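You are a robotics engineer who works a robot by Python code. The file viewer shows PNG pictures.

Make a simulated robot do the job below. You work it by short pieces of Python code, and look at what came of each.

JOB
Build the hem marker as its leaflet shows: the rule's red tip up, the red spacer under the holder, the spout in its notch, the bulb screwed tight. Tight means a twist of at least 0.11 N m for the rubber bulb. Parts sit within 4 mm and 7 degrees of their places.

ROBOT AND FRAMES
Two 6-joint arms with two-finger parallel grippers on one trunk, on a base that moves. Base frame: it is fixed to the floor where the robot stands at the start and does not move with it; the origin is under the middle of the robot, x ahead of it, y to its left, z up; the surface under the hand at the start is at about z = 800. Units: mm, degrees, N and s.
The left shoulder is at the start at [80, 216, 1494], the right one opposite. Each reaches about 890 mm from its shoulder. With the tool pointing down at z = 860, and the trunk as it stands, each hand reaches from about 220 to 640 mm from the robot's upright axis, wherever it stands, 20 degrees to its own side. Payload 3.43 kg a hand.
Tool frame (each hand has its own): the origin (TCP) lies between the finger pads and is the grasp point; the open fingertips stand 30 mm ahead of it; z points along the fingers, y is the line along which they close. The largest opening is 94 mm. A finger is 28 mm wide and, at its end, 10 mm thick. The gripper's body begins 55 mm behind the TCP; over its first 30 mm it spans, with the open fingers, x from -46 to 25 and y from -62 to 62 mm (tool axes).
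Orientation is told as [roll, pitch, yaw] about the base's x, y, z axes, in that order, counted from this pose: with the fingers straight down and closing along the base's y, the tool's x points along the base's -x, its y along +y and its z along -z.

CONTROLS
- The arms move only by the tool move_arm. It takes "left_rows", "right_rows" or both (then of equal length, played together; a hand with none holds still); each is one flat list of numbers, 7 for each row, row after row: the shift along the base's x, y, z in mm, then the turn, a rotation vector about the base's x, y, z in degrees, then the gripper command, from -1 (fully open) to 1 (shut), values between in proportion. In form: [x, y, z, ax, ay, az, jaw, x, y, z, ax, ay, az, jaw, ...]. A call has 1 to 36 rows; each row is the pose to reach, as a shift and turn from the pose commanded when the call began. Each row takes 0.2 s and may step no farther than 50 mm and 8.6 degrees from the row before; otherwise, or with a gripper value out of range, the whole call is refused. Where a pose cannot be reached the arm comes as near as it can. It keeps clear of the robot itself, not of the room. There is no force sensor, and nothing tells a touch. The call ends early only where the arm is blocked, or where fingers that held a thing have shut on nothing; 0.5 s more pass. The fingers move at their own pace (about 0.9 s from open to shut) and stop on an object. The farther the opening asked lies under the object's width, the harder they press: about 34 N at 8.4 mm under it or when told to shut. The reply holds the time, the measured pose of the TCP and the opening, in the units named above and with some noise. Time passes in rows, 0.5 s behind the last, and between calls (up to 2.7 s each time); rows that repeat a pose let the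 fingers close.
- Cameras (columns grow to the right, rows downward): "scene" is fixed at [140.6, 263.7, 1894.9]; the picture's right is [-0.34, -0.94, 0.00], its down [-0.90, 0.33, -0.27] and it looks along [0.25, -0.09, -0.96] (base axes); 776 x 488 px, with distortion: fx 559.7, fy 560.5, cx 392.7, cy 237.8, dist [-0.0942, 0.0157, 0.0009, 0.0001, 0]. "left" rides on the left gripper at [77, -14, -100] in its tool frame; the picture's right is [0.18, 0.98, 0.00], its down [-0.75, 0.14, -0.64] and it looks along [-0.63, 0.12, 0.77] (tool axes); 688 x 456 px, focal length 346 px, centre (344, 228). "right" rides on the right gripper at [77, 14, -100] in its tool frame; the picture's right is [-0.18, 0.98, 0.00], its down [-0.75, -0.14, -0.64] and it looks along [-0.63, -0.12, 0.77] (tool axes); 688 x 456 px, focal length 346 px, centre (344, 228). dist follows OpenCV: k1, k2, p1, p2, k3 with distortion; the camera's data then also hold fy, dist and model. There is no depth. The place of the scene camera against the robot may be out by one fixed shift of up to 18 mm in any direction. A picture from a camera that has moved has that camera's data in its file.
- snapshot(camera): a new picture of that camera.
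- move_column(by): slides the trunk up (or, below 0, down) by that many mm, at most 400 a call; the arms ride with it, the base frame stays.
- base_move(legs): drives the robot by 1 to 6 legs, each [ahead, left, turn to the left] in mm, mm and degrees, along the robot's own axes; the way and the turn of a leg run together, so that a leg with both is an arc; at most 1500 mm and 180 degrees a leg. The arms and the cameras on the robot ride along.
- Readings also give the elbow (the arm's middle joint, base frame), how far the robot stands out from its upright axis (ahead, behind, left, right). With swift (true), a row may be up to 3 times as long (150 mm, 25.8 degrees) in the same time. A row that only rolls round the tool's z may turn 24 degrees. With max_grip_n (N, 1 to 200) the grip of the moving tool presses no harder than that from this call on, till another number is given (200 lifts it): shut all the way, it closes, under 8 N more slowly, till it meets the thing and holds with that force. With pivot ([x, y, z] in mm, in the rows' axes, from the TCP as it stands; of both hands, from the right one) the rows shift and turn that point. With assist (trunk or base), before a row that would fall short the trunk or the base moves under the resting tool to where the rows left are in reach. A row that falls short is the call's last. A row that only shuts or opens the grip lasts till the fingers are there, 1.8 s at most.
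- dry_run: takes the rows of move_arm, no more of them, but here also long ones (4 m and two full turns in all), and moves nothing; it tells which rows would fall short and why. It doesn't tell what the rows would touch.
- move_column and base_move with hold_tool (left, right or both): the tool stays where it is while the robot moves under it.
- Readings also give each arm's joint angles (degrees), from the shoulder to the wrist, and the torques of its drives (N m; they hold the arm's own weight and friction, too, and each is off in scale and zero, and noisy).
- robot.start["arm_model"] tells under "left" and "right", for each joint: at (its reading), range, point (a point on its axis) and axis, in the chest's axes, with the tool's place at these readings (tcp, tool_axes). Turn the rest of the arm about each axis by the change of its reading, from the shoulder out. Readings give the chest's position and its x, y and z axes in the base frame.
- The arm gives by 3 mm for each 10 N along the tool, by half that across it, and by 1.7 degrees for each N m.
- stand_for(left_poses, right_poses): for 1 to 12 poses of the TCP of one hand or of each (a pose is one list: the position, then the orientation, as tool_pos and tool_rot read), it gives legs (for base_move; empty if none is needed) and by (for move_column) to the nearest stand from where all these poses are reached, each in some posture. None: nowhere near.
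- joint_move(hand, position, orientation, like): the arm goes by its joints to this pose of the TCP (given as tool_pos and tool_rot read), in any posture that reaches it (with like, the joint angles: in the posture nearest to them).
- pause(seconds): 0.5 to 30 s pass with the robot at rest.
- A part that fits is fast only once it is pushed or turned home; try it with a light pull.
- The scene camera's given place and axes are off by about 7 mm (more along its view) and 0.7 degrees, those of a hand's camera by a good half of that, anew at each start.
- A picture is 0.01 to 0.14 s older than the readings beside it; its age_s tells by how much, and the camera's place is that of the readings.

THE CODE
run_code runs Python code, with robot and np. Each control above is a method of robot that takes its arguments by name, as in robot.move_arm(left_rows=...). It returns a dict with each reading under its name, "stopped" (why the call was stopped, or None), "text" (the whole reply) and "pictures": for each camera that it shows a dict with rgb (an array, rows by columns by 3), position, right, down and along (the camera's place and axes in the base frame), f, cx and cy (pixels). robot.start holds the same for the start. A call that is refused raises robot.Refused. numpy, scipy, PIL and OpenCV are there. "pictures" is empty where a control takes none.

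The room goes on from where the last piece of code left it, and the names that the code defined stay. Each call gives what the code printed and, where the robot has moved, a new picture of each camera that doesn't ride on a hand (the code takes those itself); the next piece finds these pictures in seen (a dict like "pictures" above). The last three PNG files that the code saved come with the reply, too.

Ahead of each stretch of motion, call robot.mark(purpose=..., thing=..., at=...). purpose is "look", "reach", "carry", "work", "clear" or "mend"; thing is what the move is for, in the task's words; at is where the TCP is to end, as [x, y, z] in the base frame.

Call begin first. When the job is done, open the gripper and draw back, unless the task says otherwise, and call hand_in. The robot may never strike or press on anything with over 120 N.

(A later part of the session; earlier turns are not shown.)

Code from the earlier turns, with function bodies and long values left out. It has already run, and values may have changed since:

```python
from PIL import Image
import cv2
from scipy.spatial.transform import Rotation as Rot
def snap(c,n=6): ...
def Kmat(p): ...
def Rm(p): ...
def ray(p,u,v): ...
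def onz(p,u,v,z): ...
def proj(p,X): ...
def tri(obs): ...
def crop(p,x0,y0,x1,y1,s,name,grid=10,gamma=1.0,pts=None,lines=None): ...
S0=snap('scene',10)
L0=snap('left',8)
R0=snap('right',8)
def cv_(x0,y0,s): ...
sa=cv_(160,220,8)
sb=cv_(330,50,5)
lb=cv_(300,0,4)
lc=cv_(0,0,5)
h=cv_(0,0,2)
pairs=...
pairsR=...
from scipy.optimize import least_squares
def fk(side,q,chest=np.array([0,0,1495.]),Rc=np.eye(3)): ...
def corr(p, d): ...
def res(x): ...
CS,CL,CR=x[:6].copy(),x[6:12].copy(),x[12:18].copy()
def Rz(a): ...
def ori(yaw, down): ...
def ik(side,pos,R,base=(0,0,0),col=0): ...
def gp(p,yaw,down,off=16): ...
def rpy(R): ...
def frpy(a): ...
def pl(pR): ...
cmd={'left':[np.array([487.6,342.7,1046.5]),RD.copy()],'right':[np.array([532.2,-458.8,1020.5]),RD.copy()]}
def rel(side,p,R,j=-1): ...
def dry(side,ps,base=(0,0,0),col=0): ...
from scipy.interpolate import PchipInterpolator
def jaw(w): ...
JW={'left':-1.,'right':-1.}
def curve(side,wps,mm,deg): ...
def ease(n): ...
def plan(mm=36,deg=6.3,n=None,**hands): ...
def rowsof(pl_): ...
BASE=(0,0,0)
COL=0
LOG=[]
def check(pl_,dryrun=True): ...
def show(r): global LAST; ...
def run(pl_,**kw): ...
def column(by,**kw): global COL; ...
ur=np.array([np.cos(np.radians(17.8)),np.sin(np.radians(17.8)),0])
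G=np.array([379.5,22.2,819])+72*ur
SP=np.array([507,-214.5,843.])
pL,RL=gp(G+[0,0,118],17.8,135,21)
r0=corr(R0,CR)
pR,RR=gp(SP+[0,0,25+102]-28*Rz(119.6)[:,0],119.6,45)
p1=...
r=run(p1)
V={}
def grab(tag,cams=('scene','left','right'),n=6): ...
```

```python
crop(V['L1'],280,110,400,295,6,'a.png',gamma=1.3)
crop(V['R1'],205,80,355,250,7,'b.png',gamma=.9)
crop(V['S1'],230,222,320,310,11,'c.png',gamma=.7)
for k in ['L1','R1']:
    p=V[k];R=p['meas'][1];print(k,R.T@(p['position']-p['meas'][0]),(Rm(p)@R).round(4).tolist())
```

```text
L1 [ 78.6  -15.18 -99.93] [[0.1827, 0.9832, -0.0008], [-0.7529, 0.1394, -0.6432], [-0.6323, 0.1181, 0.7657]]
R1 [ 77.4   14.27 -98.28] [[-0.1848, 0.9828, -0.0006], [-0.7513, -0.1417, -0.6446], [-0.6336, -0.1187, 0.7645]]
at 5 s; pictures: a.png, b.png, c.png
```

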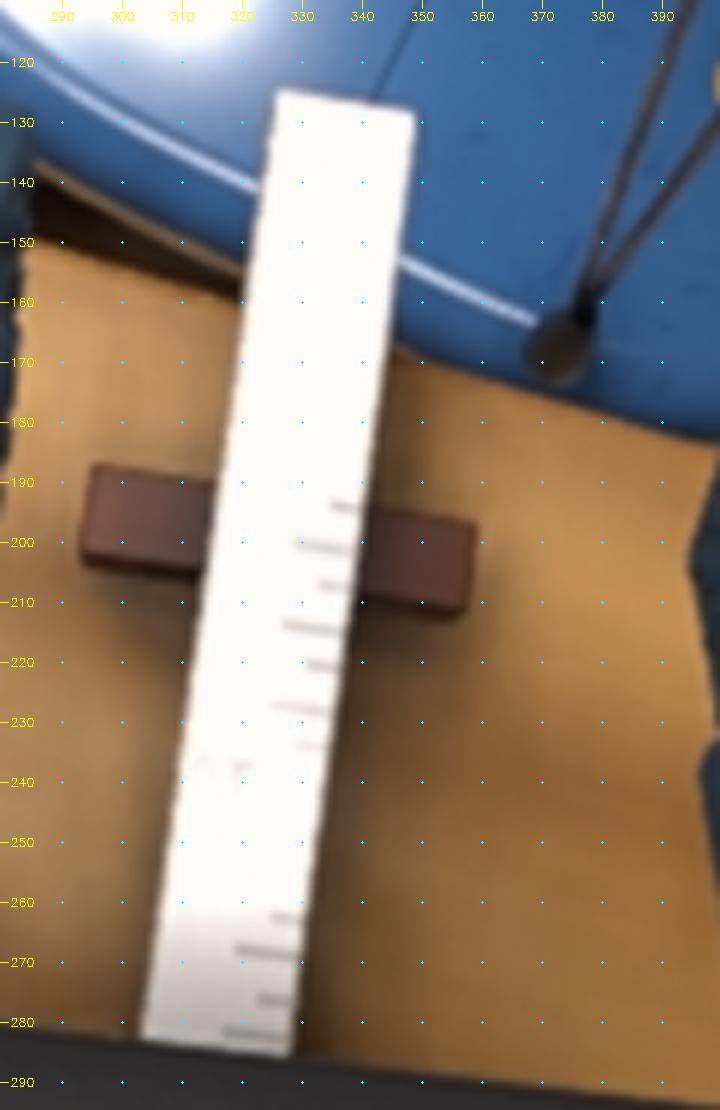

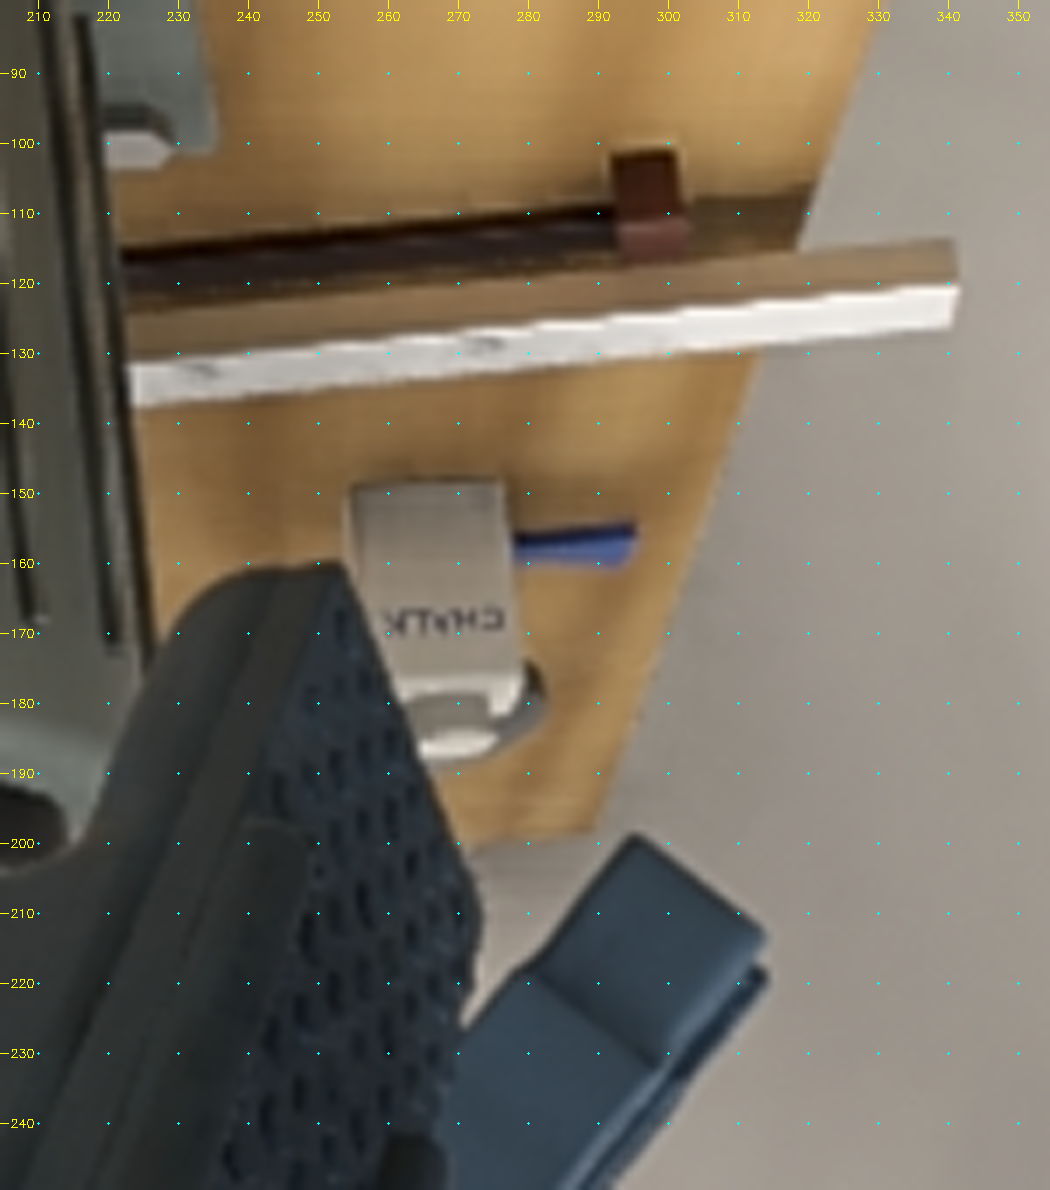

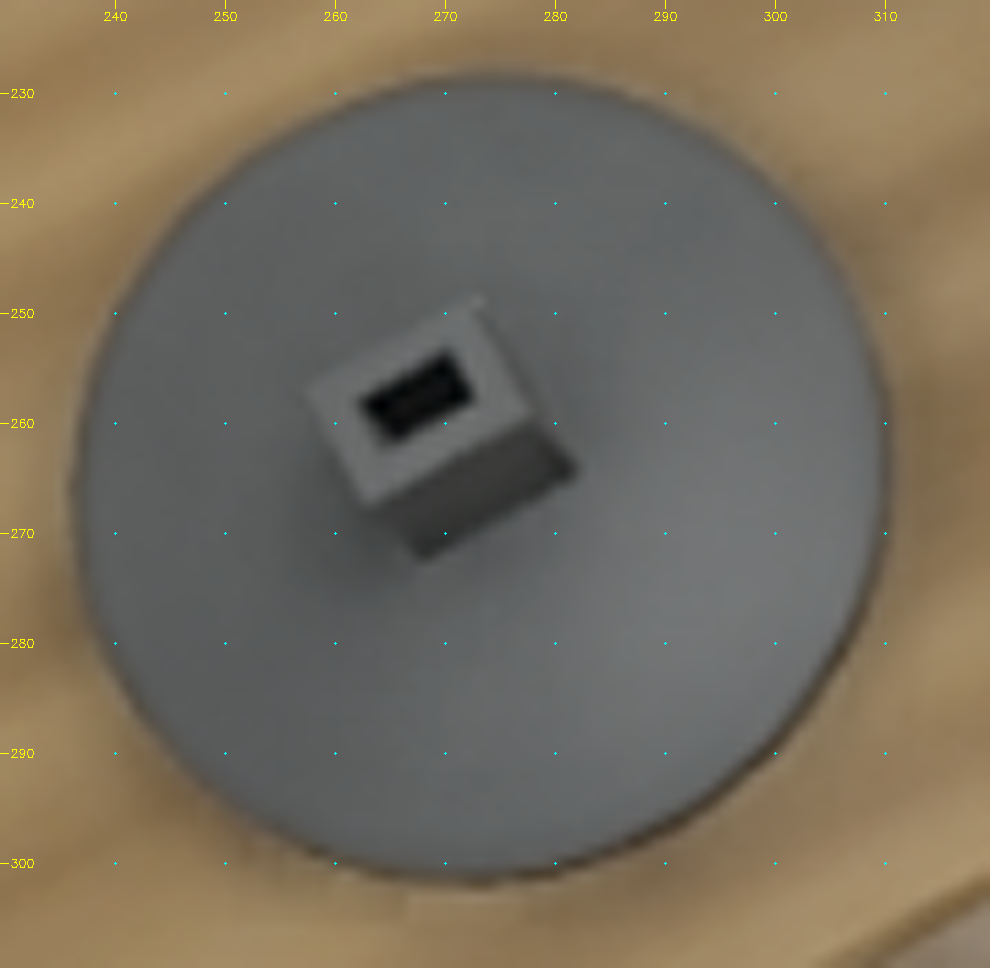

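```python
PAR={};PRI={};OBS=[]
def par(**kw):
    for k,(v,sg) in kw.items(): PAR[k]=np.atleast_1d(np.array(v,float));PRI[k]=(PAR[k].copy(),np.ones(PAR[k].shape)*np.array(sg,float))
par(cS=(np.zeros(6),[10]*3+[.6]*3),cL=(np.zeros(6),[2.5]*3+[.35]*3),cR=(np.zeros(6),[2.5]*3+[.35]*3),zt=(800,3));PAR['cS']=CS.copy()
def cam(v,P=None):
    P=PAR if P is None else P
    return corr(V[v],P['c'+v[0]]+P.get('n'+v,0))
def ob(v,f,uv,sg=.5,tag=''):
    if v[0]!='S' and 'n'+v not in PAR: par(**{'n'+v:(np.zeros(6),[.4]*3+[.08]*3)})
    OBS.append((v,f,np.array(uv,float),sg,tag))
def fproj(p,X):
    c=(X-p['position'])@np.array([p['right'],p['down'],p['along']]).T;x=c[:,0]/c[:,2];y=c[:,1]/c[:,2]
    if 'dist' in p:
        k1,k2,p1,p2,_=p['dist'];r2=x*x+y*y;g=1+k1*r2+k2*r2*r2
        x,y=x*g+2*p1*x*y+p2*(r2+2*x*x),y*g+p1*(r2+2*y*y)+2*p2*x*y
    return np.c_[p['f']*x+p['cx']-.5*PP,p.get('fy',p['f'])*y+p['cy']-.5*PP]
PP=0
def solve(free=None,verbose=True):
    ks=list(PAR) if free is None else free;ix=np.cumsum([0]+[len(PAR[k]) for k in ks])
    byv={}
    for o in OBS: byv.setdefault(o[0],[]).append(o)
    def un(x): return {**PAR,**{k:x[ix[i]:ix[i+1]] for i,k in enumerate(ks)}}
    def rv(P,v): return fproj(cam(v,P),np.array([o[1](P) for o in byv[v]]))-np.array([o[2] for o in byv[v]])
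    def f(x):
        P=un(x);return np.concatenate([(P[k]-PRI[k][0])/PRI[k][1] for k in ks]+[(rv(P,v)/np.array([o[3] for o in byv[v]])[:,None]).ravel() for v in byv])
    s=least_squares(f,np.concatenate([PAR[k] for k in ks]),loss='soft_l1',f_scale=1.5,max_nfev=25);PAR.update(un(s.x))
    global SD,COV
    C=np.linalg.inv(s.jac.T@s.jac);sd=np.sqrt(np.diag(C));SD={k:sd[ix[i]:ix[i+1]] for i,k in enumerate(ks)};COV=(ks,ix,C)
    if verbose:
        print('cost',s.cost,'n',len(OBS))
        for v in byv:
            e=rv(PAR,v);print(v,'rms %.2f'%np.sqrt((e**2).mean()),[(o[4],ee.round(1).tolist()) for o,ee in zip(byv[v],e) if np.linalg.norm(ee)>2.8*o[3]])
def pp(*ks):
    for k in ks: print(k,PAR[k],'+-',SD.get(k))
def loc(o,a,b,z):
    c,s=np.cos(np.radians(o[2])),np.sin(np.radians(o[2]));return np.array([o[0]+c*a-s*b,o[1]+s*a+c*b,z])
par(rule=([379.5,22.2,17.8],20),ruled=([280,17,10,14],10),foot=([451.5,386.5,9.7],20),footd=([25,33,11,19,58,8],10),
    hold=([412,582,-15],20),holdd=([28,20,19,11,42,53,43,22],10),spa=([507,-214.5,29.6],20),spad=([17,26,11,19,60],10),bot=([448,199,6],20),botd=([34,45,54],10),sup=([54,12,50],10))
rule=lambda e,sd,top,dl=0:(lambda P:loc(P['rule'],e*P['ruled'][0]+dl,sd*P['ruled'][1]/2,P['zt'][0]+P['ruled'][3]+top*P['ruled'][2]))
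sup=lambda a,sd,top:(lambda P:loc(P['rule'],P['sup'][0]+a*P['sup'][1]/2,sd*P['sup'][2]/2,P['zt'][0]+top*P['ruled'][3]))
sock=lambda a,b,top=1,k='foot':(lambda P:loc(P[k],a*P['footd'][0]/2,b*P['footd'][1]/2,P['zt'][0]+P['footd'][4 if top else 5]))
hole=lambda a,b,k='foot':(lambda P:loc(P[k],a*P['footd'][2]/2,b*P['footd'][3]/2,P['zt'][0]+P['footd'][4]))
slv=lambda a,b,top=1:(lambda P:loc(P['hold'],a*P['holdd'][0]/2,b*P['holdd'][1]/2,P['zt'][0]+top*P['holdd'][4]))
slh=lambda a,b:(lambda P:loc(P['hold'],a*P['holdd'][2]/2,b*P['holdd'][3]/2,P['zt'][0]+P['holdd'][4]))
cup=lambda a,b,top=1:(lambda P:loc(P['hold'],P['holdd'][5]+a*P['holdd'][6]/2,b*P['holdd'][6]/2,P['zt'][0]+top*P['holdd'][7]))
spa=lambda a,b,top=1:(lambda P:loc(P['spa'],a*P['spad'][0]/2,b*P['spad'][1]/2,P['zt'][0]+top*P['spad'][4]))
sph=lambda a,b:(lambda P:loc(P['spa'],a*P['spad'][2]/2,b*P['spad'][3]/2,P['zt'][0]+P['spad'][4]))
bot=lambda a,b,top=1:(lambda P:loc(P['bot'],a*P['botd'][0]/2,b*P['botd'][0]/2,P['zt'][0]+top*P['botd'][1]))
neck=lambda P:loc(P['bot'],0,0,P['zt'][0]+P['botd'][2])
def pt(name,X0=None):
    if name not in PAR: par(**{name:(X0,100)})
    return lambda P:P[name]
M={'sock far-left':sock(1,1),'sock near-left':sock(-1,1),'hole far-left':hole(1,1),'hole near-left':hole(-1,1),'cup FL':cup(1,1),'cup FR':cup(1,-1),'cup NR':cup(-1,-1),'cup NL':cup(-1,1),'cup FR bottom':cup(1,-1,0),'cup NR bottom':cup(-1,-1,0),'slv FL':slv(1,1),'slv FR':slv(1,-1),'ruletip L':rule(1,1,1),'ruletip R':rule(1,-1,1),
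'disc':pt('disc',[566,174,820]),'bolt':pt('bolt',[628,18,812]),'plate':pt('plate',[637,32,806]),'leaf R':pt('leafR',[686,231,803]),'leaf L':pt('leafL',[589,641,803])}
for k,f in M.items(): ob('S0',f,pairs[k][0],.4,k);ob('L0',f,pairs[k][1],.5,k)
for k,X in [('g1',[522,-414,806]),('g2',[624,-396,806]),('g3',[558,-620,806]),('dot',[623,-452,806])]:
    ob('S0',pt(k,X),pairsR[k][0],.6,k);ob('R0',pt(k),pairsR[k][1],.7,k)
for f,q in [(sock(-1,-1),(370,46)),(sock(1,-1),(360,201)),(hole(-1,-1),(404,93)),(hole(1,-1),(399,161)),(sock(-1,-1,0),(345,8)),(slv(1,-1,0),(1252,89)),(slh(1,-1),(1424,121)),(slh(1,1),(1460,147))]: ob('L0',f,lb(*q))
ob('L0',rule(1,1,0),lc(567,841))
for f,q in [(slv(-1,1),(116,817)),(slv(-1,-1),(201,812)),(slv(-1,-1,0),(264,828)),(slh(1,1),(135,712)),(slh(1,-1),(182,710)),(slh(-1,1),(135,794)),(slh(-1,-1),(182,791))]: ob('S0',f,sa(*q),.4)
c=cv_(230,222,11)
for f,q in [(sock(-1,-1),(533,415)),(sock(-1,-1,0),(581,470)),(sock(-1,1,0),(421,565)),(hole(1,-1),(449,347)),(hole(-1,-1),(478,397))]: ob('S0',f,c(*q),.4)
c=cv_(420,195,16);ob('S0',rule(0,1,1),c(524,660),.4);ob('S0',rule(0,-1,1),c(632,572),.4)
c=cv_(515,115,16)
for f,q in [(spa(1,-1),(416,200)),(spa(-1,-1),(537,292)),(spa(-1,1),(418,436)),(spa(1,1),(303,347)),(spa(1,1,0),(203,522)),(spa(-1,1,0),(313,611)),(sph(1,-1),(425,248)),(sph(-1,-1),(490,297)),(sph(-1,1),(405,395)),(sph(1,1),(340,345))]: ob('S0',f,c(*q),.4,'spa')
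for f,q in [(bot(1,1),(99,877)),(bot(1,-1),(178,841)),(bot(-1,-1),(215,915)),(bot(-1,1),(135,952)),(bot(-1,1,0),(140,984)),(neck,(156,890))]: ob('S0',f,sb(*q),.5,'bot')
ob('S0',pt('pl2',[510,9,806]),sb(537,638));ob('S0',pt('pl3',[533,-117,806]),sb(792,497));ob('S0',pt('bolt2',[525,0,812]),sb(547,592),.4);ob('S0',pt('bolt3',[543,-104,812]),sb(755,480),.4)
c=cv_(280,110,6)
for f,q in [(rule(0,-1,1),(277,89)),(rule(0,1,1),(416,111)),(sup(-1,-1,1),(93,462)),(sup(-1,1,1),(478,521)),(sup(1,-1,1),(81,552)),(sup(1,1,1),(468,607))]: ob('L1',f,c(*q),.5,'rule')
ob('L1',pt('pl2'),h(128,463),.7);ob('L1',pt('bolt2'),h(143,505));ob('L1',bot(-1,1),h(1117,593),1,'bot')
c=cv_(205,80,7)
for f,q in [(rule(0,-1,1),(960,285)),(rule(0,-1,0),(955,238)),(rule(0,1,1),(950,327)),(sup(-1,-1,0),(677,147)),(sup(1,-1,0),(610,152)),(sup(-1,-1,1),(689,219)),(sup(1,-1,1),(618,224)),(pt('pl2'),(218,152)),(bot(-1,-1,0),(503,479)),(bot(1,-1,0),(352,484)),(bot(-1,-1),(524,671)),(neck,(455,743))]: ob('R1',f,c(*q),.5,str(q))
ob('R1',pt('pl3'),h(444,41),.8);ob('R1',pt('bolt3'),h(415,74),.8);ob('R1',spa(1,1),h(567,12),.7,'spa')
solve();pp('cS','cL','cR','nL0','nL1','nR0','nR1','zt','rule','ruled','sup','foot','footd','hold','holdd','spa','spad','bot','botd')
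```

```text
cost 896.4326487571477 n 113
S0 rms 1.89 [('', [6.2, -4.0]), ('', [18.6, -0.3])]
L0 rms 0.28 []
R0 rms 0.31 []
L1 rms 46.27 [('', [159.0, 38.1]), ('', [108.5, -2.6])]
R1 rms 0.47 [('(218, 152)', [1.8, -0.4])]
cS [ 5.77 -0.72 -3.06  0.04  0.39  0.03] +- [5.23 5.49 3.47 0.26 0.26 0.17]
cL [ 2.37  2.99  3.27  0.21  0.14 -0.05] +- [1.97 1.77 1.66 0.25 0.17 0.18]
cR [ 6.13 -0.78  1.65 -0.47  0.19  0.26] +- [1.96 1.94 2.29 0.22 0.22 0.28]
nL0 [-0.12 -0.3  -0.33  0.06 -0.02  0.08] +- [0.4  0.46 0.48 0.09 0.08 0.1 ]
nL1 [ 0.21  0.47  0.51 -0.05  0.03 -0.09] +- [0.42 0.54 0.59 0.09 0.08 0.1 ]
nR0 [-0.3  -0.03 -0.03  0.01 -0.08 -0.03] +- [0.47 0.4  0.4  0.08 0.11 0.08]
nR1 [ 0.84  0.01  0.09 -0.03  0.1   0.04] +- [0.9  0.4  0.41 0.08 0.12 0.09]
zt [799.82] +- [1.72]
rule [383.89  27.13  17.71] +- [1.56 2.06 0.25]
ruled [278.68  17.26  10.19  13.19] +- [1.21 0.42 0.58 0.6 ]
sup [53.78 11.54 49.58] +- [0.41 0.38 0.51]
foot [454.68 390.22  10.07] +- [2.07 2.49 0.42]
footd [25.06 32.48 10.9  18.77 58.84 10.33] +- [0.41 0.47 0.33 0.4  2.59 3.05]
hold [413.07 583.84 -15.27] +- [2.43 3.08 0.31]
holdd [29.43 20.61 20.03 10.94 43.34 54.18 42.91 23.68] +- [0.56 0.52 0.56 0.53 0.6  0.37 0.34 0.64]
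spa [ 511.8  -212.8    29.14] +- [1.17 1.95 1.16]
spad [19.42 26.47 10.55 18.66 55.01] +- [0.7  0.94 0.85 0.95 1.12]
bot [449.64 202.48   5.05] +- [1.68 2.14 0.97]
botd [34.35 48.63 59.03] +- [0.57 1.31 1.04]
at 5 s; pictures: none, as the robot has not moved
```

```python
OBS[:]=[o for o in OBS if not(o[0]=='L1' and o[4]=='')]
ob('L1',pt('pl3'),h(128,463),.7);ob('L1',pt('bolt3'),h(143,505))
solve();pp('cS','cL','cR','zt','rule','ruled','spa')
crop(V['L1'],220,110,470,260,6,'a.png',gamma=.7)
crop(V['R1'],200,110,460,260,6,'b.png',gamma=.6)
```

```text
cost 34.165347452504804 n 113
S0 rms 0.26 []
L0 rms 0.25 []
R0 rms 0.23 []
L1 rms 0.22 []
R1 rms 0.29 []
cS [ 6.69 -3.49 -1.07  0.03  0.35  0.11] +- [4.75 5.25 3.03 0.25 0.25 0.16]
cL [-0.08  2.15  2.88 -0.2   0.13  0.19] +- [1.72 1.44 1.5  0.24 0.16 0.16]
cR [ 7.36  1.57  0.36 -0.32  0.17  0.01] +- [1.7  1.88 2.02 0.2  0.21 0.25]
zt [801.32] +- [1.68]
rule [386.    25.13  17.85] +- [1.32 1.72 0.22]
ruled [278.46  17.27   9.96  13.16] +- [1.15 0.4  0.55 0.56]
spa [ 513.18 -212.88   29.38] +- [1.   1.7  1.15]
at 5 s; pictures: a.png, b.png
```

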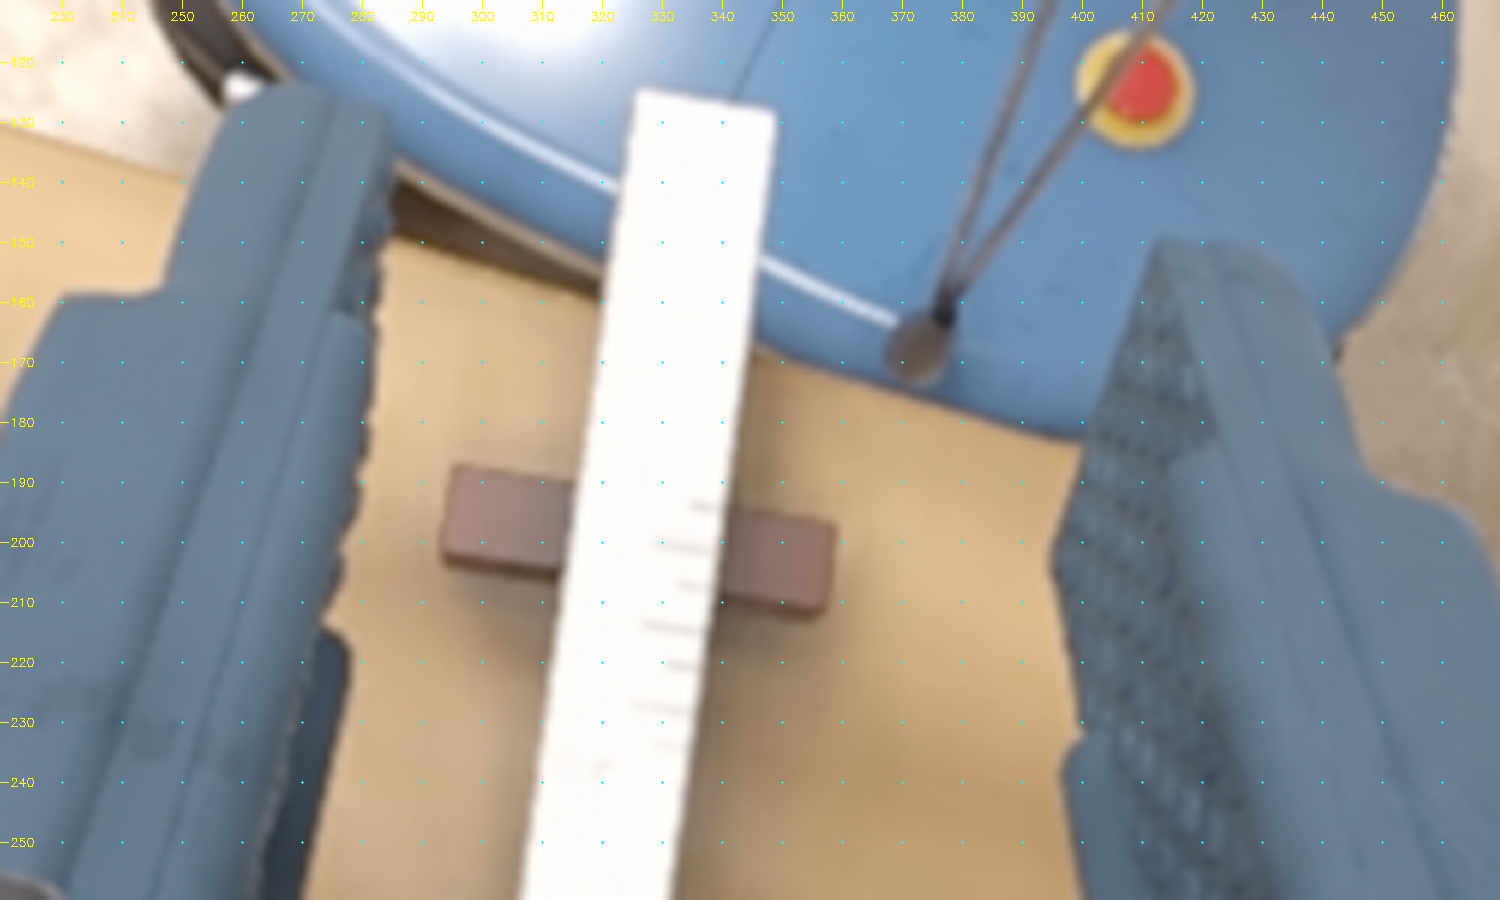

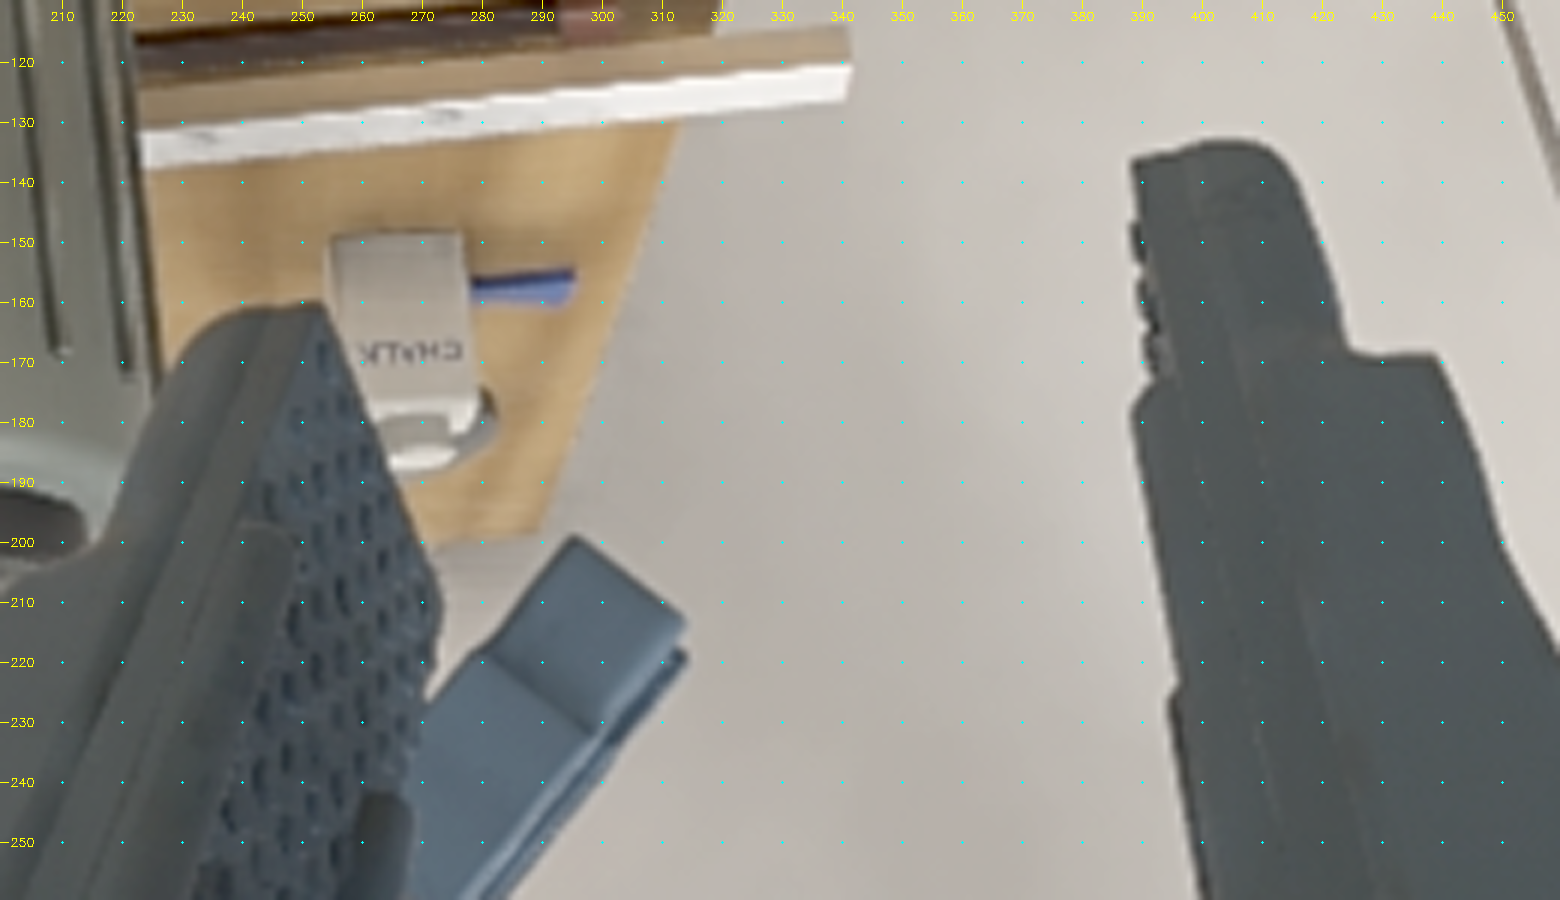

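```python
def mount(sg):
    a=np.radians(10.5);b=np.radians(40)
    e=np.array([np.cos(a),-sg*np.sin(a),0])
    return dict(position=78.6*e+[0,0,-99.6],right=np.array([sg*np.sin(a),np.cos(a),0]),down=-np.cos(b)*e+[0,0,-np.sin(b)],along=-np.sin(b)*e+[0,0,np.cos(b)],f=346.1,cx=344.,cy=228.)
V['LT'],V['RT']=mount(1),mount(-1)
def toolpose(v):
    m=V[v[0]+'T'];p=V[v];R=Rm(p).T@Rm(m);return p['position']-R@m['position'],R
for v,sd,r_ in [('L0','left',robot.start),('R0','right',robot.start),('L1','left',LAST),('R1','right',LAST)]:
    p,R=toolpose(v);f=fk(sd,r_[sd+'_joint angles'],np.array(r_['chest position']));print(v,p,rpy(R),r_[sd+'_tool_pos'],r_[sd+'_tool_rot'],f[0],rpy(f[1]),V[v].get('cmd',[0])[0])
par(tip=([13,0,29.5],[2,.7,.7]),scr=([25,38,16,-62],[1,5,5,5]),cor=([25,48.5,-55],[1,3,1]),cor2=([25,48.5,-70],[3,5,8]))
def obt(v,f,uv,sg,tag=''): OBS.append((v,f,np.array(uv,float),sg,tag))
tipf=lambda a,b,w:(lambda P:np.array([a*P['tip'][0],b*(w/2+P['tip'][1]),P['tip'][2]]))
scr=lambda i,b:(lambda P:np.array([P['scr'][0],b*P['scr'][i],P['scr'][3]]))
cor=lambda k,b:(lambda P:P[k]*[1,b,1])
for v,pts in [('LT',[(256,607),(485,631),(976,681),(1156,699),(214,522),(1172,632),(67,720),(1299,825)]),('RT',[(160,732),(332,714),(801,665),(1017,642),(152,664),(1072,556),(19,858),(1183,757)])]:
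    for f,q in zip([scr(1,-1),scr(2,-1),scr(2,1),scr(1,1),cor('cor',-1),cor('cor',1),cor('cor2',-1),cor('cor2',1)],pts): obt(v,f,h(*q),1.,str(q))
c=cv_(220,110,6)
for f,q in [(tipf(1,-1,50),(391,108)),(tipf(1,1,50),(1154,238)),(tipf(-1,1,50),(1049,555))]: obt('LT',f,c(*q),1.,str(q))
c=cv_(200,110,6)
for f,q in [(tipf(1,-1,54.5),(323,300)),(tipf(1,1,54.5),(1130,158)),(tipf(-1,-1,54.5),(444,600))]: obt('RT',f,c(*q),1.,str(q))
for f,q in [(tipf(1,-1,94.1),(455,236)),(tipf(1,1,94.1),(927,317)),(tipf(-1,1,94.1),(884,415)),(tipf(-1,-1,94.1),(459,355))]: obt('LT',f,h(*q),1.,str(q))
for f,q in [(tipf(1,-1,94.1),(416,336)),(tipf(1,1,94.1),(880,255)),(tipf(-1,-1,94.1),(466,432))]: obt('RT',f,h(*q),1.,str(q))
solve();pp('cS','cL','cR','tip','scr','cor','cor2','zt','rule','ruled','sup','foot','footd','spa','spad')
```

```text
L0 [ 487.78  342.52 1045.32] [-0.06  0.05  0.08] [489.0, 342.5, 1045.8] [0.0, 0.0, 0.0] [ 487.05  342.82 1046.58] [-0.   -0.01  0.  ] 0
R0 [ 532.23 -458.7  1019.05] [0.01 0.03 0.  ] [532.6, -457.9, 1019.6] [0.0, 0.0, 0.0] [ 532.27 -459.2  1021.77] [-0.05 -0.11  0.  ] 0
L1 [463.01  48.11 951.67] [-0.02 45.18 17.94] [463.4, 49.0, 950.5] [-0.1, 45.2, 17.9] [461.5   48.89 952.34] [-0.07 45.22 17.81] [462.19  48.75 951.85]
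R1 [ 526.78 -249.23  979.56] [  0.26 -45.04 119.59] [527.0, -250.1, 980.3] [0.1, -44.9, 119.8] [ 525.76 -249.26  982.27] [  0.09 -45.08 119.8 ] [ 526.42 -248.68  981.31]
cost 43.95447529745855 n 142
S0 rms 0.24 []
L0 rms 0.25 []
R0 rms 0.21 []
L1 rms 0.21 []
R1 rms 0.34 []
LT rms 0.47 []
RT rms 0.33 []
cS [ 2.9  -3.36 -0.63  0.06  0.56  0.23] +- [4.17 4.87 2.29 0.25 0.21 0.08]
cL [ 0.1   2.05  3.61 -0.25 -0.07  0.27] +- [0.24 0.5  0.73 0.15 0.11 0.07]
cR [ 6.98 -1.8   1.69 -0.55  0.16  0.17] +- [0.3  0.5  0.74 0.14 0.12 0.09]
tip [13.21  0.59 29.38] +- [0.17 0.24 0.59]
scr [ 24.28  38.85  21.31 -64.36] +- [0.52 0.43 0.25 0.59]
cor [ 22.78  46.96 -55.09] +- [0.53 0.51 0.6 ]
cor2 [ 23.56  46.52 -74.3 ] +- [0.54 0.5  0.59]
zt [800.74] +- [0.88]
rule [386.28  24.78  17.68] +- [0.63 0.56 0.16]
ruled [278.26  17.24  10.06  13.08] +- [0.87 0.4  0.54 0.54]
sup [53.37 11.47 49.3 ] +- [0.34 0.34 0.41]
foot [457.3  387.87   9.89] +- [0.79 0.9  0.39]
footd [24.8  32.21 10.81 18.59 60.5  13.74] +- [0.39 0.44 0.32 0.39 2.5  2.96]
spa [ 513.   -214.03   29.08] +- [0.62 0.9  1.11]
spad [19.34 26.53 10.53 18.65 54.6 ] +- [0.66 0.92 0.85 0.95 0.9 ]
at 5 s; pictures: none, as the robot has not moved
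```

```python
r=column(-102);grab(2)
```

```text
t 7.1 stopped None chest [0.6, -0.5, 1392.1] base [1.0, -0.6, -0.1]
  left [462.8, 49.2, 849.7] dev [ 0.61  0.45 -0.15] [-0.13  0.17  0.07] w 49.9 q [-13.2, 35.5, 0.0, 38.2, 23.4, -112.7, 32.5] tq [0.3, 17.36, -0.54, 2.91, 0.33, -0.71, -0.13]
  right [527.1, -248.9, 880.4] dev [ 0.68 -0.22  1.09] [-0.12  0.01  0.17] w 54.0 q [17.1, 34.5, 0.0, 45.8, 31.6, -113.0, -132.9] tq [-0.81, 17.26, 1.07, 5.27, 0.44, -0.61, 0.13]
at 7 s; pictures: scene, scene.png, left.png, right.png
```

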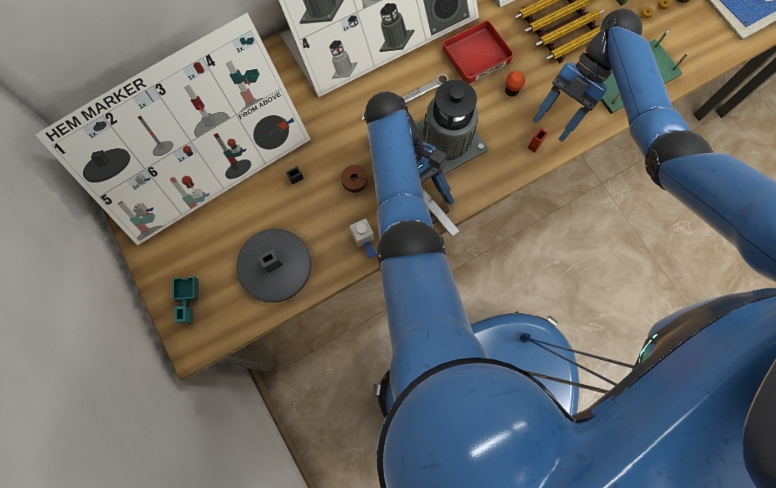

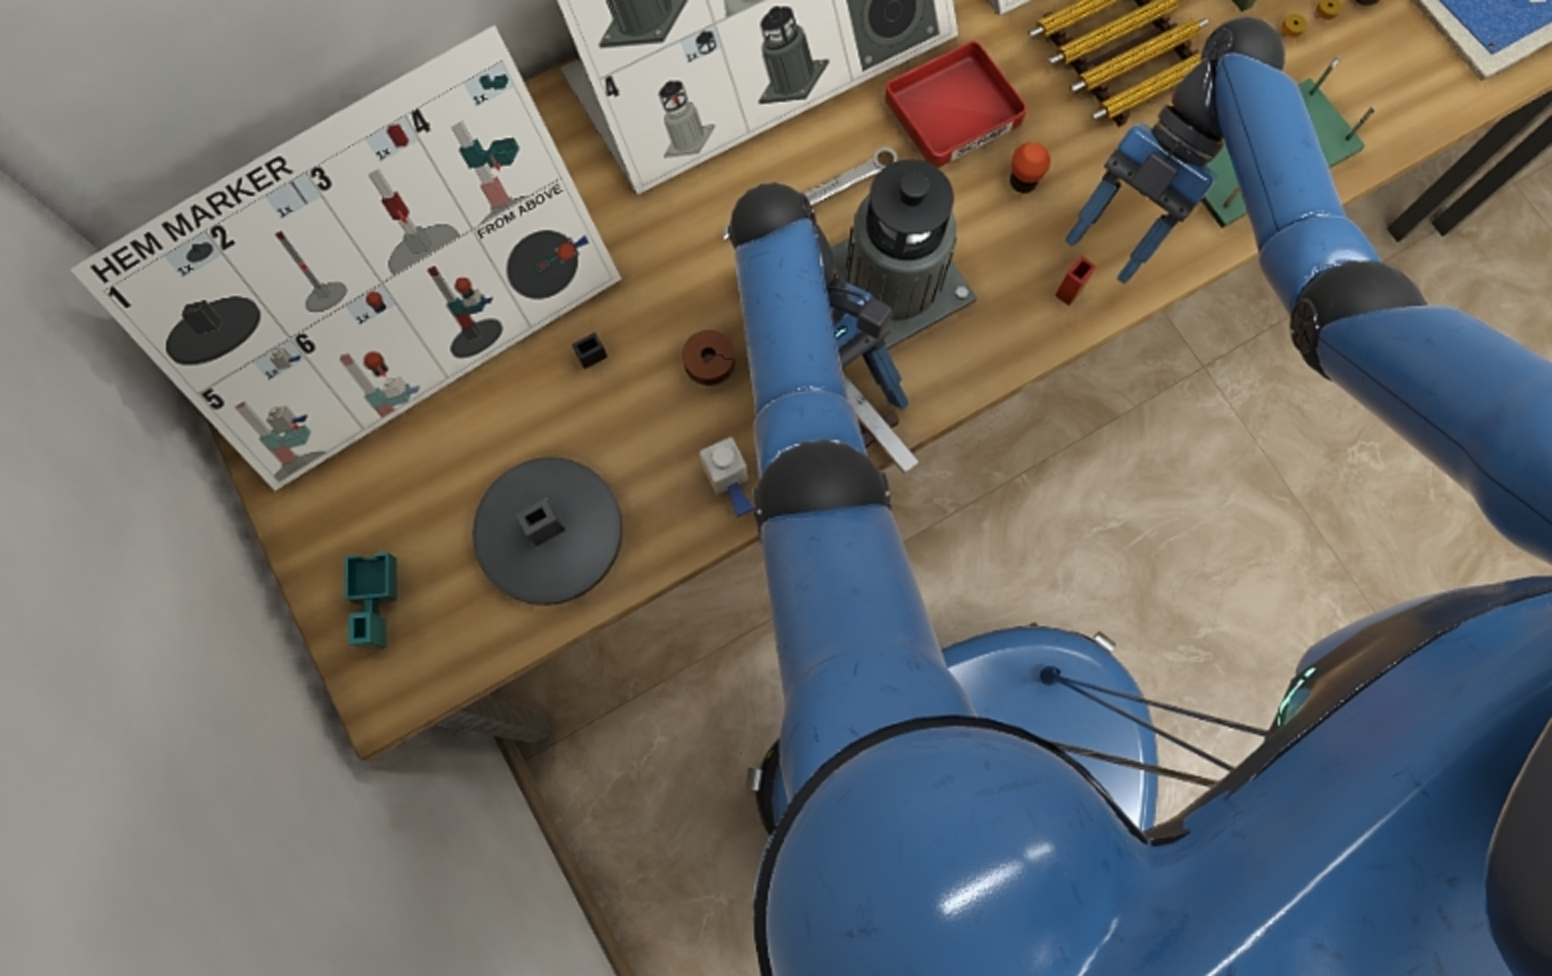

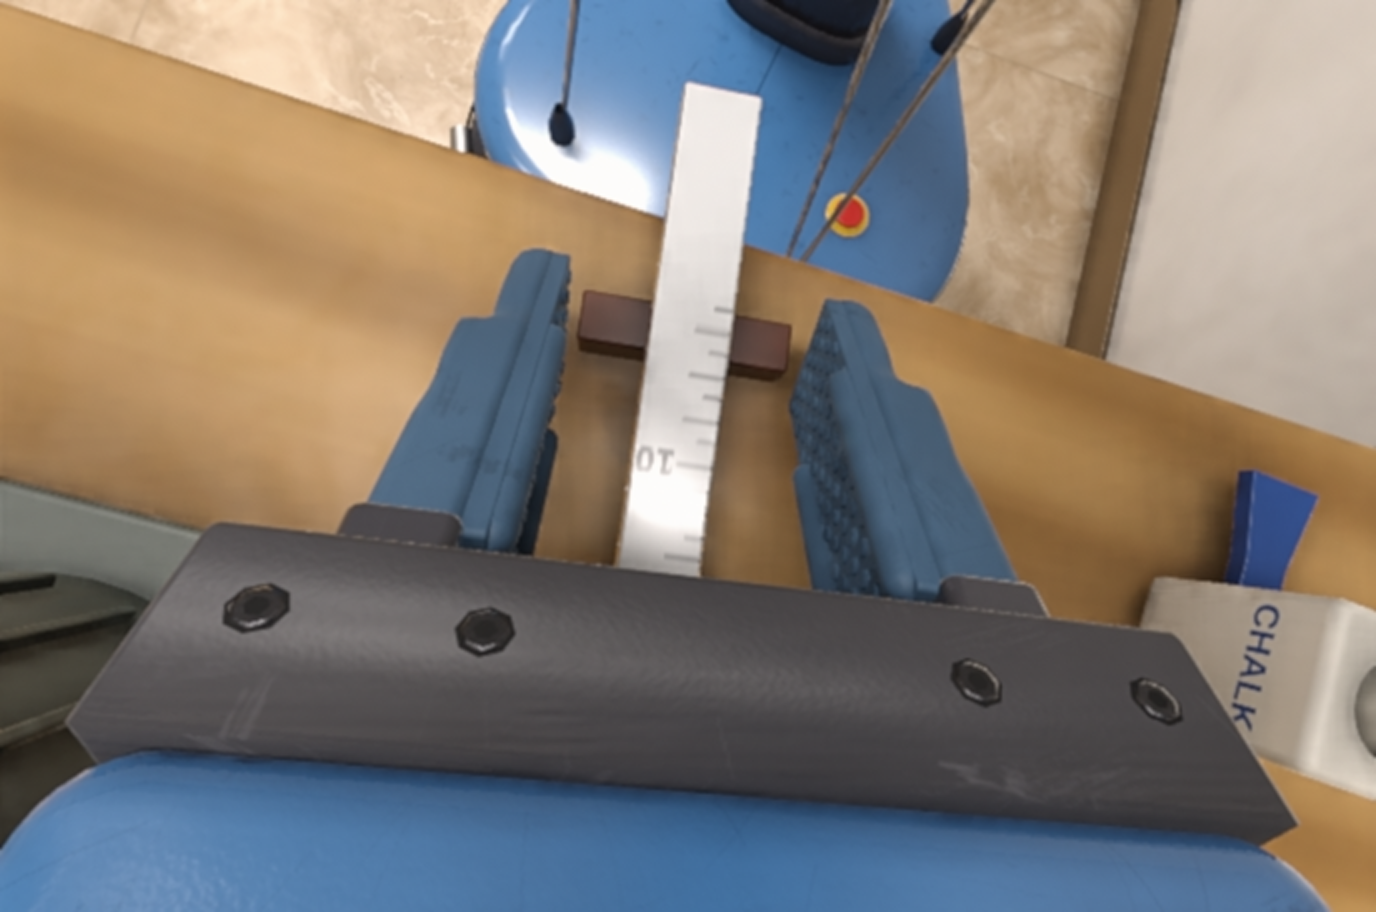

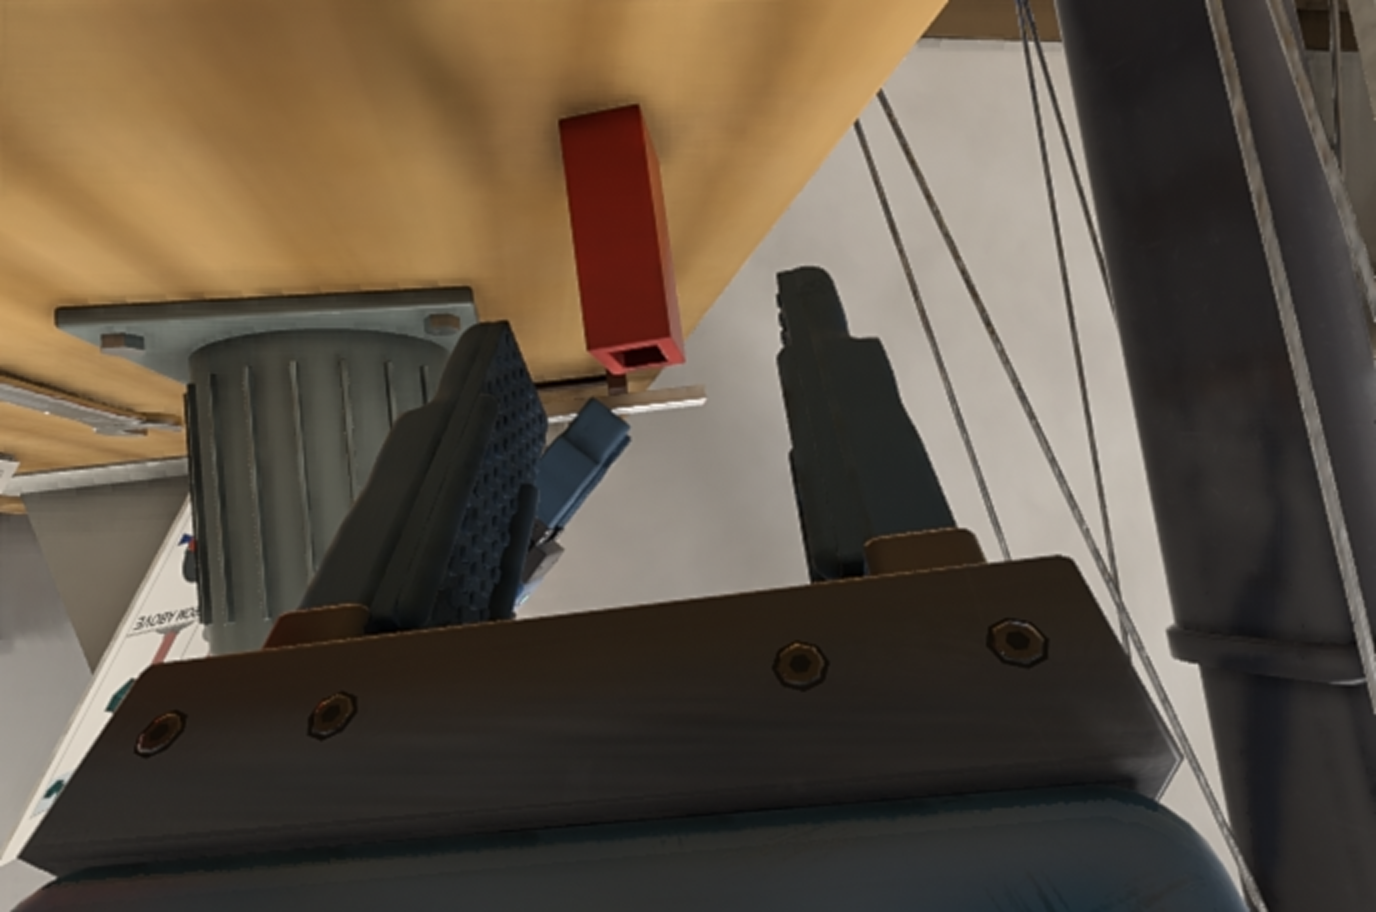

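```python
for f,q in [(rule(0,-1,1),(686,82)),(rule(0,1,1),(762,98)),(sup(-1,-1,1),(584,289)),(sup(-1,1,1),(792,324)),(sup(1,-1,1),(578,337)),(sup(1,1,1),(787,371)),(bot(-1,-1,0),(1155,577))]: ob('L2',f,h(*q),.6,str(q))
for f,q in [(spa(1,-1,0),(559,120)),(spa(-1,-1,0),(638,103)),(spa(1,-1),(587,350)),(spa(-1,-1),(671,337)),(spa(-1,1),(686,362)),(spa(1,1),(612,374)),(sph(1,-1),(608,352)),(sph(-1,-1),(657,344)),(sph(-1,1),(668,361)),(sph(1,1),(624,368)),(rule(0,-1,1),(706,399)),(rule(0,-1,0),(704,385)),(pt('pl3'),(473,301))]: ob('R2',f,h(*q),.6,str(q))
solve();pp('cL','cR','zt','rule','ruled','sup','foot','footd','spa','spad','nL2','nR2')
for v in ['L2','R2']: p,R=toolpose(v);print(p-V[v]['cmd'][0],rpy(R))
```

```text
cost 52.5992601234326 n 162
S0 rms 0.25 []
L0 rms 0.26 []
R0 rms 0.21 []
L1 rms 0.25 []
R1 rms 0.34 []
LT rms 0.50 []
RT rms 0.33 []
L2 rms 0.20 []
R2 rms 0.31 []
cL [ 0.01  2.36  3.41 -0.24 -0.03  0.25] +- [0.22 0.49 0.65 0.14 0.1  0.07]
cR [ 6.89 -1.53  1.44 -0.56  0.22  0.14] +- [0.27 0.48 0.66 0.12 0.1  0.08]
zt [800.75] +- [0.59]
rule [386.2   24.86  17.67] +- [0.53 0.41 0.14]
ruled [278.49  17.41   9.92  13.18] +- [0.79 0.29 0.46 0.48]
sup [53.39 11.41 49.32] +- [0.28 0.22 0.29]
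foot [457.26 388.02   9.92] +- [0.76 0.82 0.39]
footd [24.85 32.27 10.83 18.63 60.17 13.44] +- [0.38 0.42 0.32 0.38 2.42 2.89]
spa [ 513.38 -213.72   29.  ] +- [0.42 0.72 0.49]
spad [18.92 26.86 11.23 18.37 53.94] +- [0.25 0.66 0.28 0.71 0.37]
nL2 [ 0.09  0.44  0.08 -0.05  0.01  0.  ] +- [0.32 0.39 0.36 0.08 0.07 0.07]
nR2 [ 0.32  0.47  0.02 -0.04  0.04 -0.  ] +- [0.38 0.43 0.39 0.07 0.07 0.08]
[-0.63 -1.03 -0.35] [-0.07 45.3  18.01]
[ 0.81 -0.43 -1.18] [  0.14 -44.88 119.62]
at 7 s; pictures: none, as the robot has not moved
```

```python
G=loc(PAR['rule'],72,0,819.3);SP=np.array([513.0,-213.7,839.5])
gL=gp(G,17.6,135,21);gR=gp(SP,119.0,45,15)
p2=plan(n=4,left=[(*gL,jaw(42))],right=[(*gR,jaw(45))])
for s_ in p2: p2[s_].append((p2[s_][-1][0],p2[s_][-1][1],1.))
check(p2)
robot.mark(purpose='reach',thing='rule (left hand) and red spacer (right hand)',at=[float(v) for v in gL[0]])
r=run(p2);grab(3)
```

```text
left 5 rows step 5.1 0.1 D 670.0 681.0 j1 -13.0 -13.0 bend [111 109 107 104 104]
right 5 rows step 11.7 0.2 D 656.0 660.0 j1 15.0 17.0 bend [112 110 109 108 108]
every row is in reach
t 9.1 stopped None chest [0.1, -0.9, 1391.9] base [0.9, -0.6, -0.1]
  left [471.0, 52.9, 837.1] dev [2.05 1.69 2.95] [ 0.25 -0.55  0.03] w 17.4 q [-12.8, 40.4, 0.0, 26.8, 21.7, -106.3, 29.1] tq [0.14, 15.0, -0.19, 2.05, -0.2, 0.72, -0.1]
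  right [515.6, -226.1, 849.0] dev [-2.54 -3.12 -1.11] [-0.11 -0.22  0.16] w 22.9 q [15.0, 32.3, 0.0, 44.0, 32.2, -107.9, -132.8] tq [-0.21, 17.2, 1.34, 5.51, 0.66, -0.73, 0.09]
at 9 s; pictures: scene, scene.png, left.png, right.png
```

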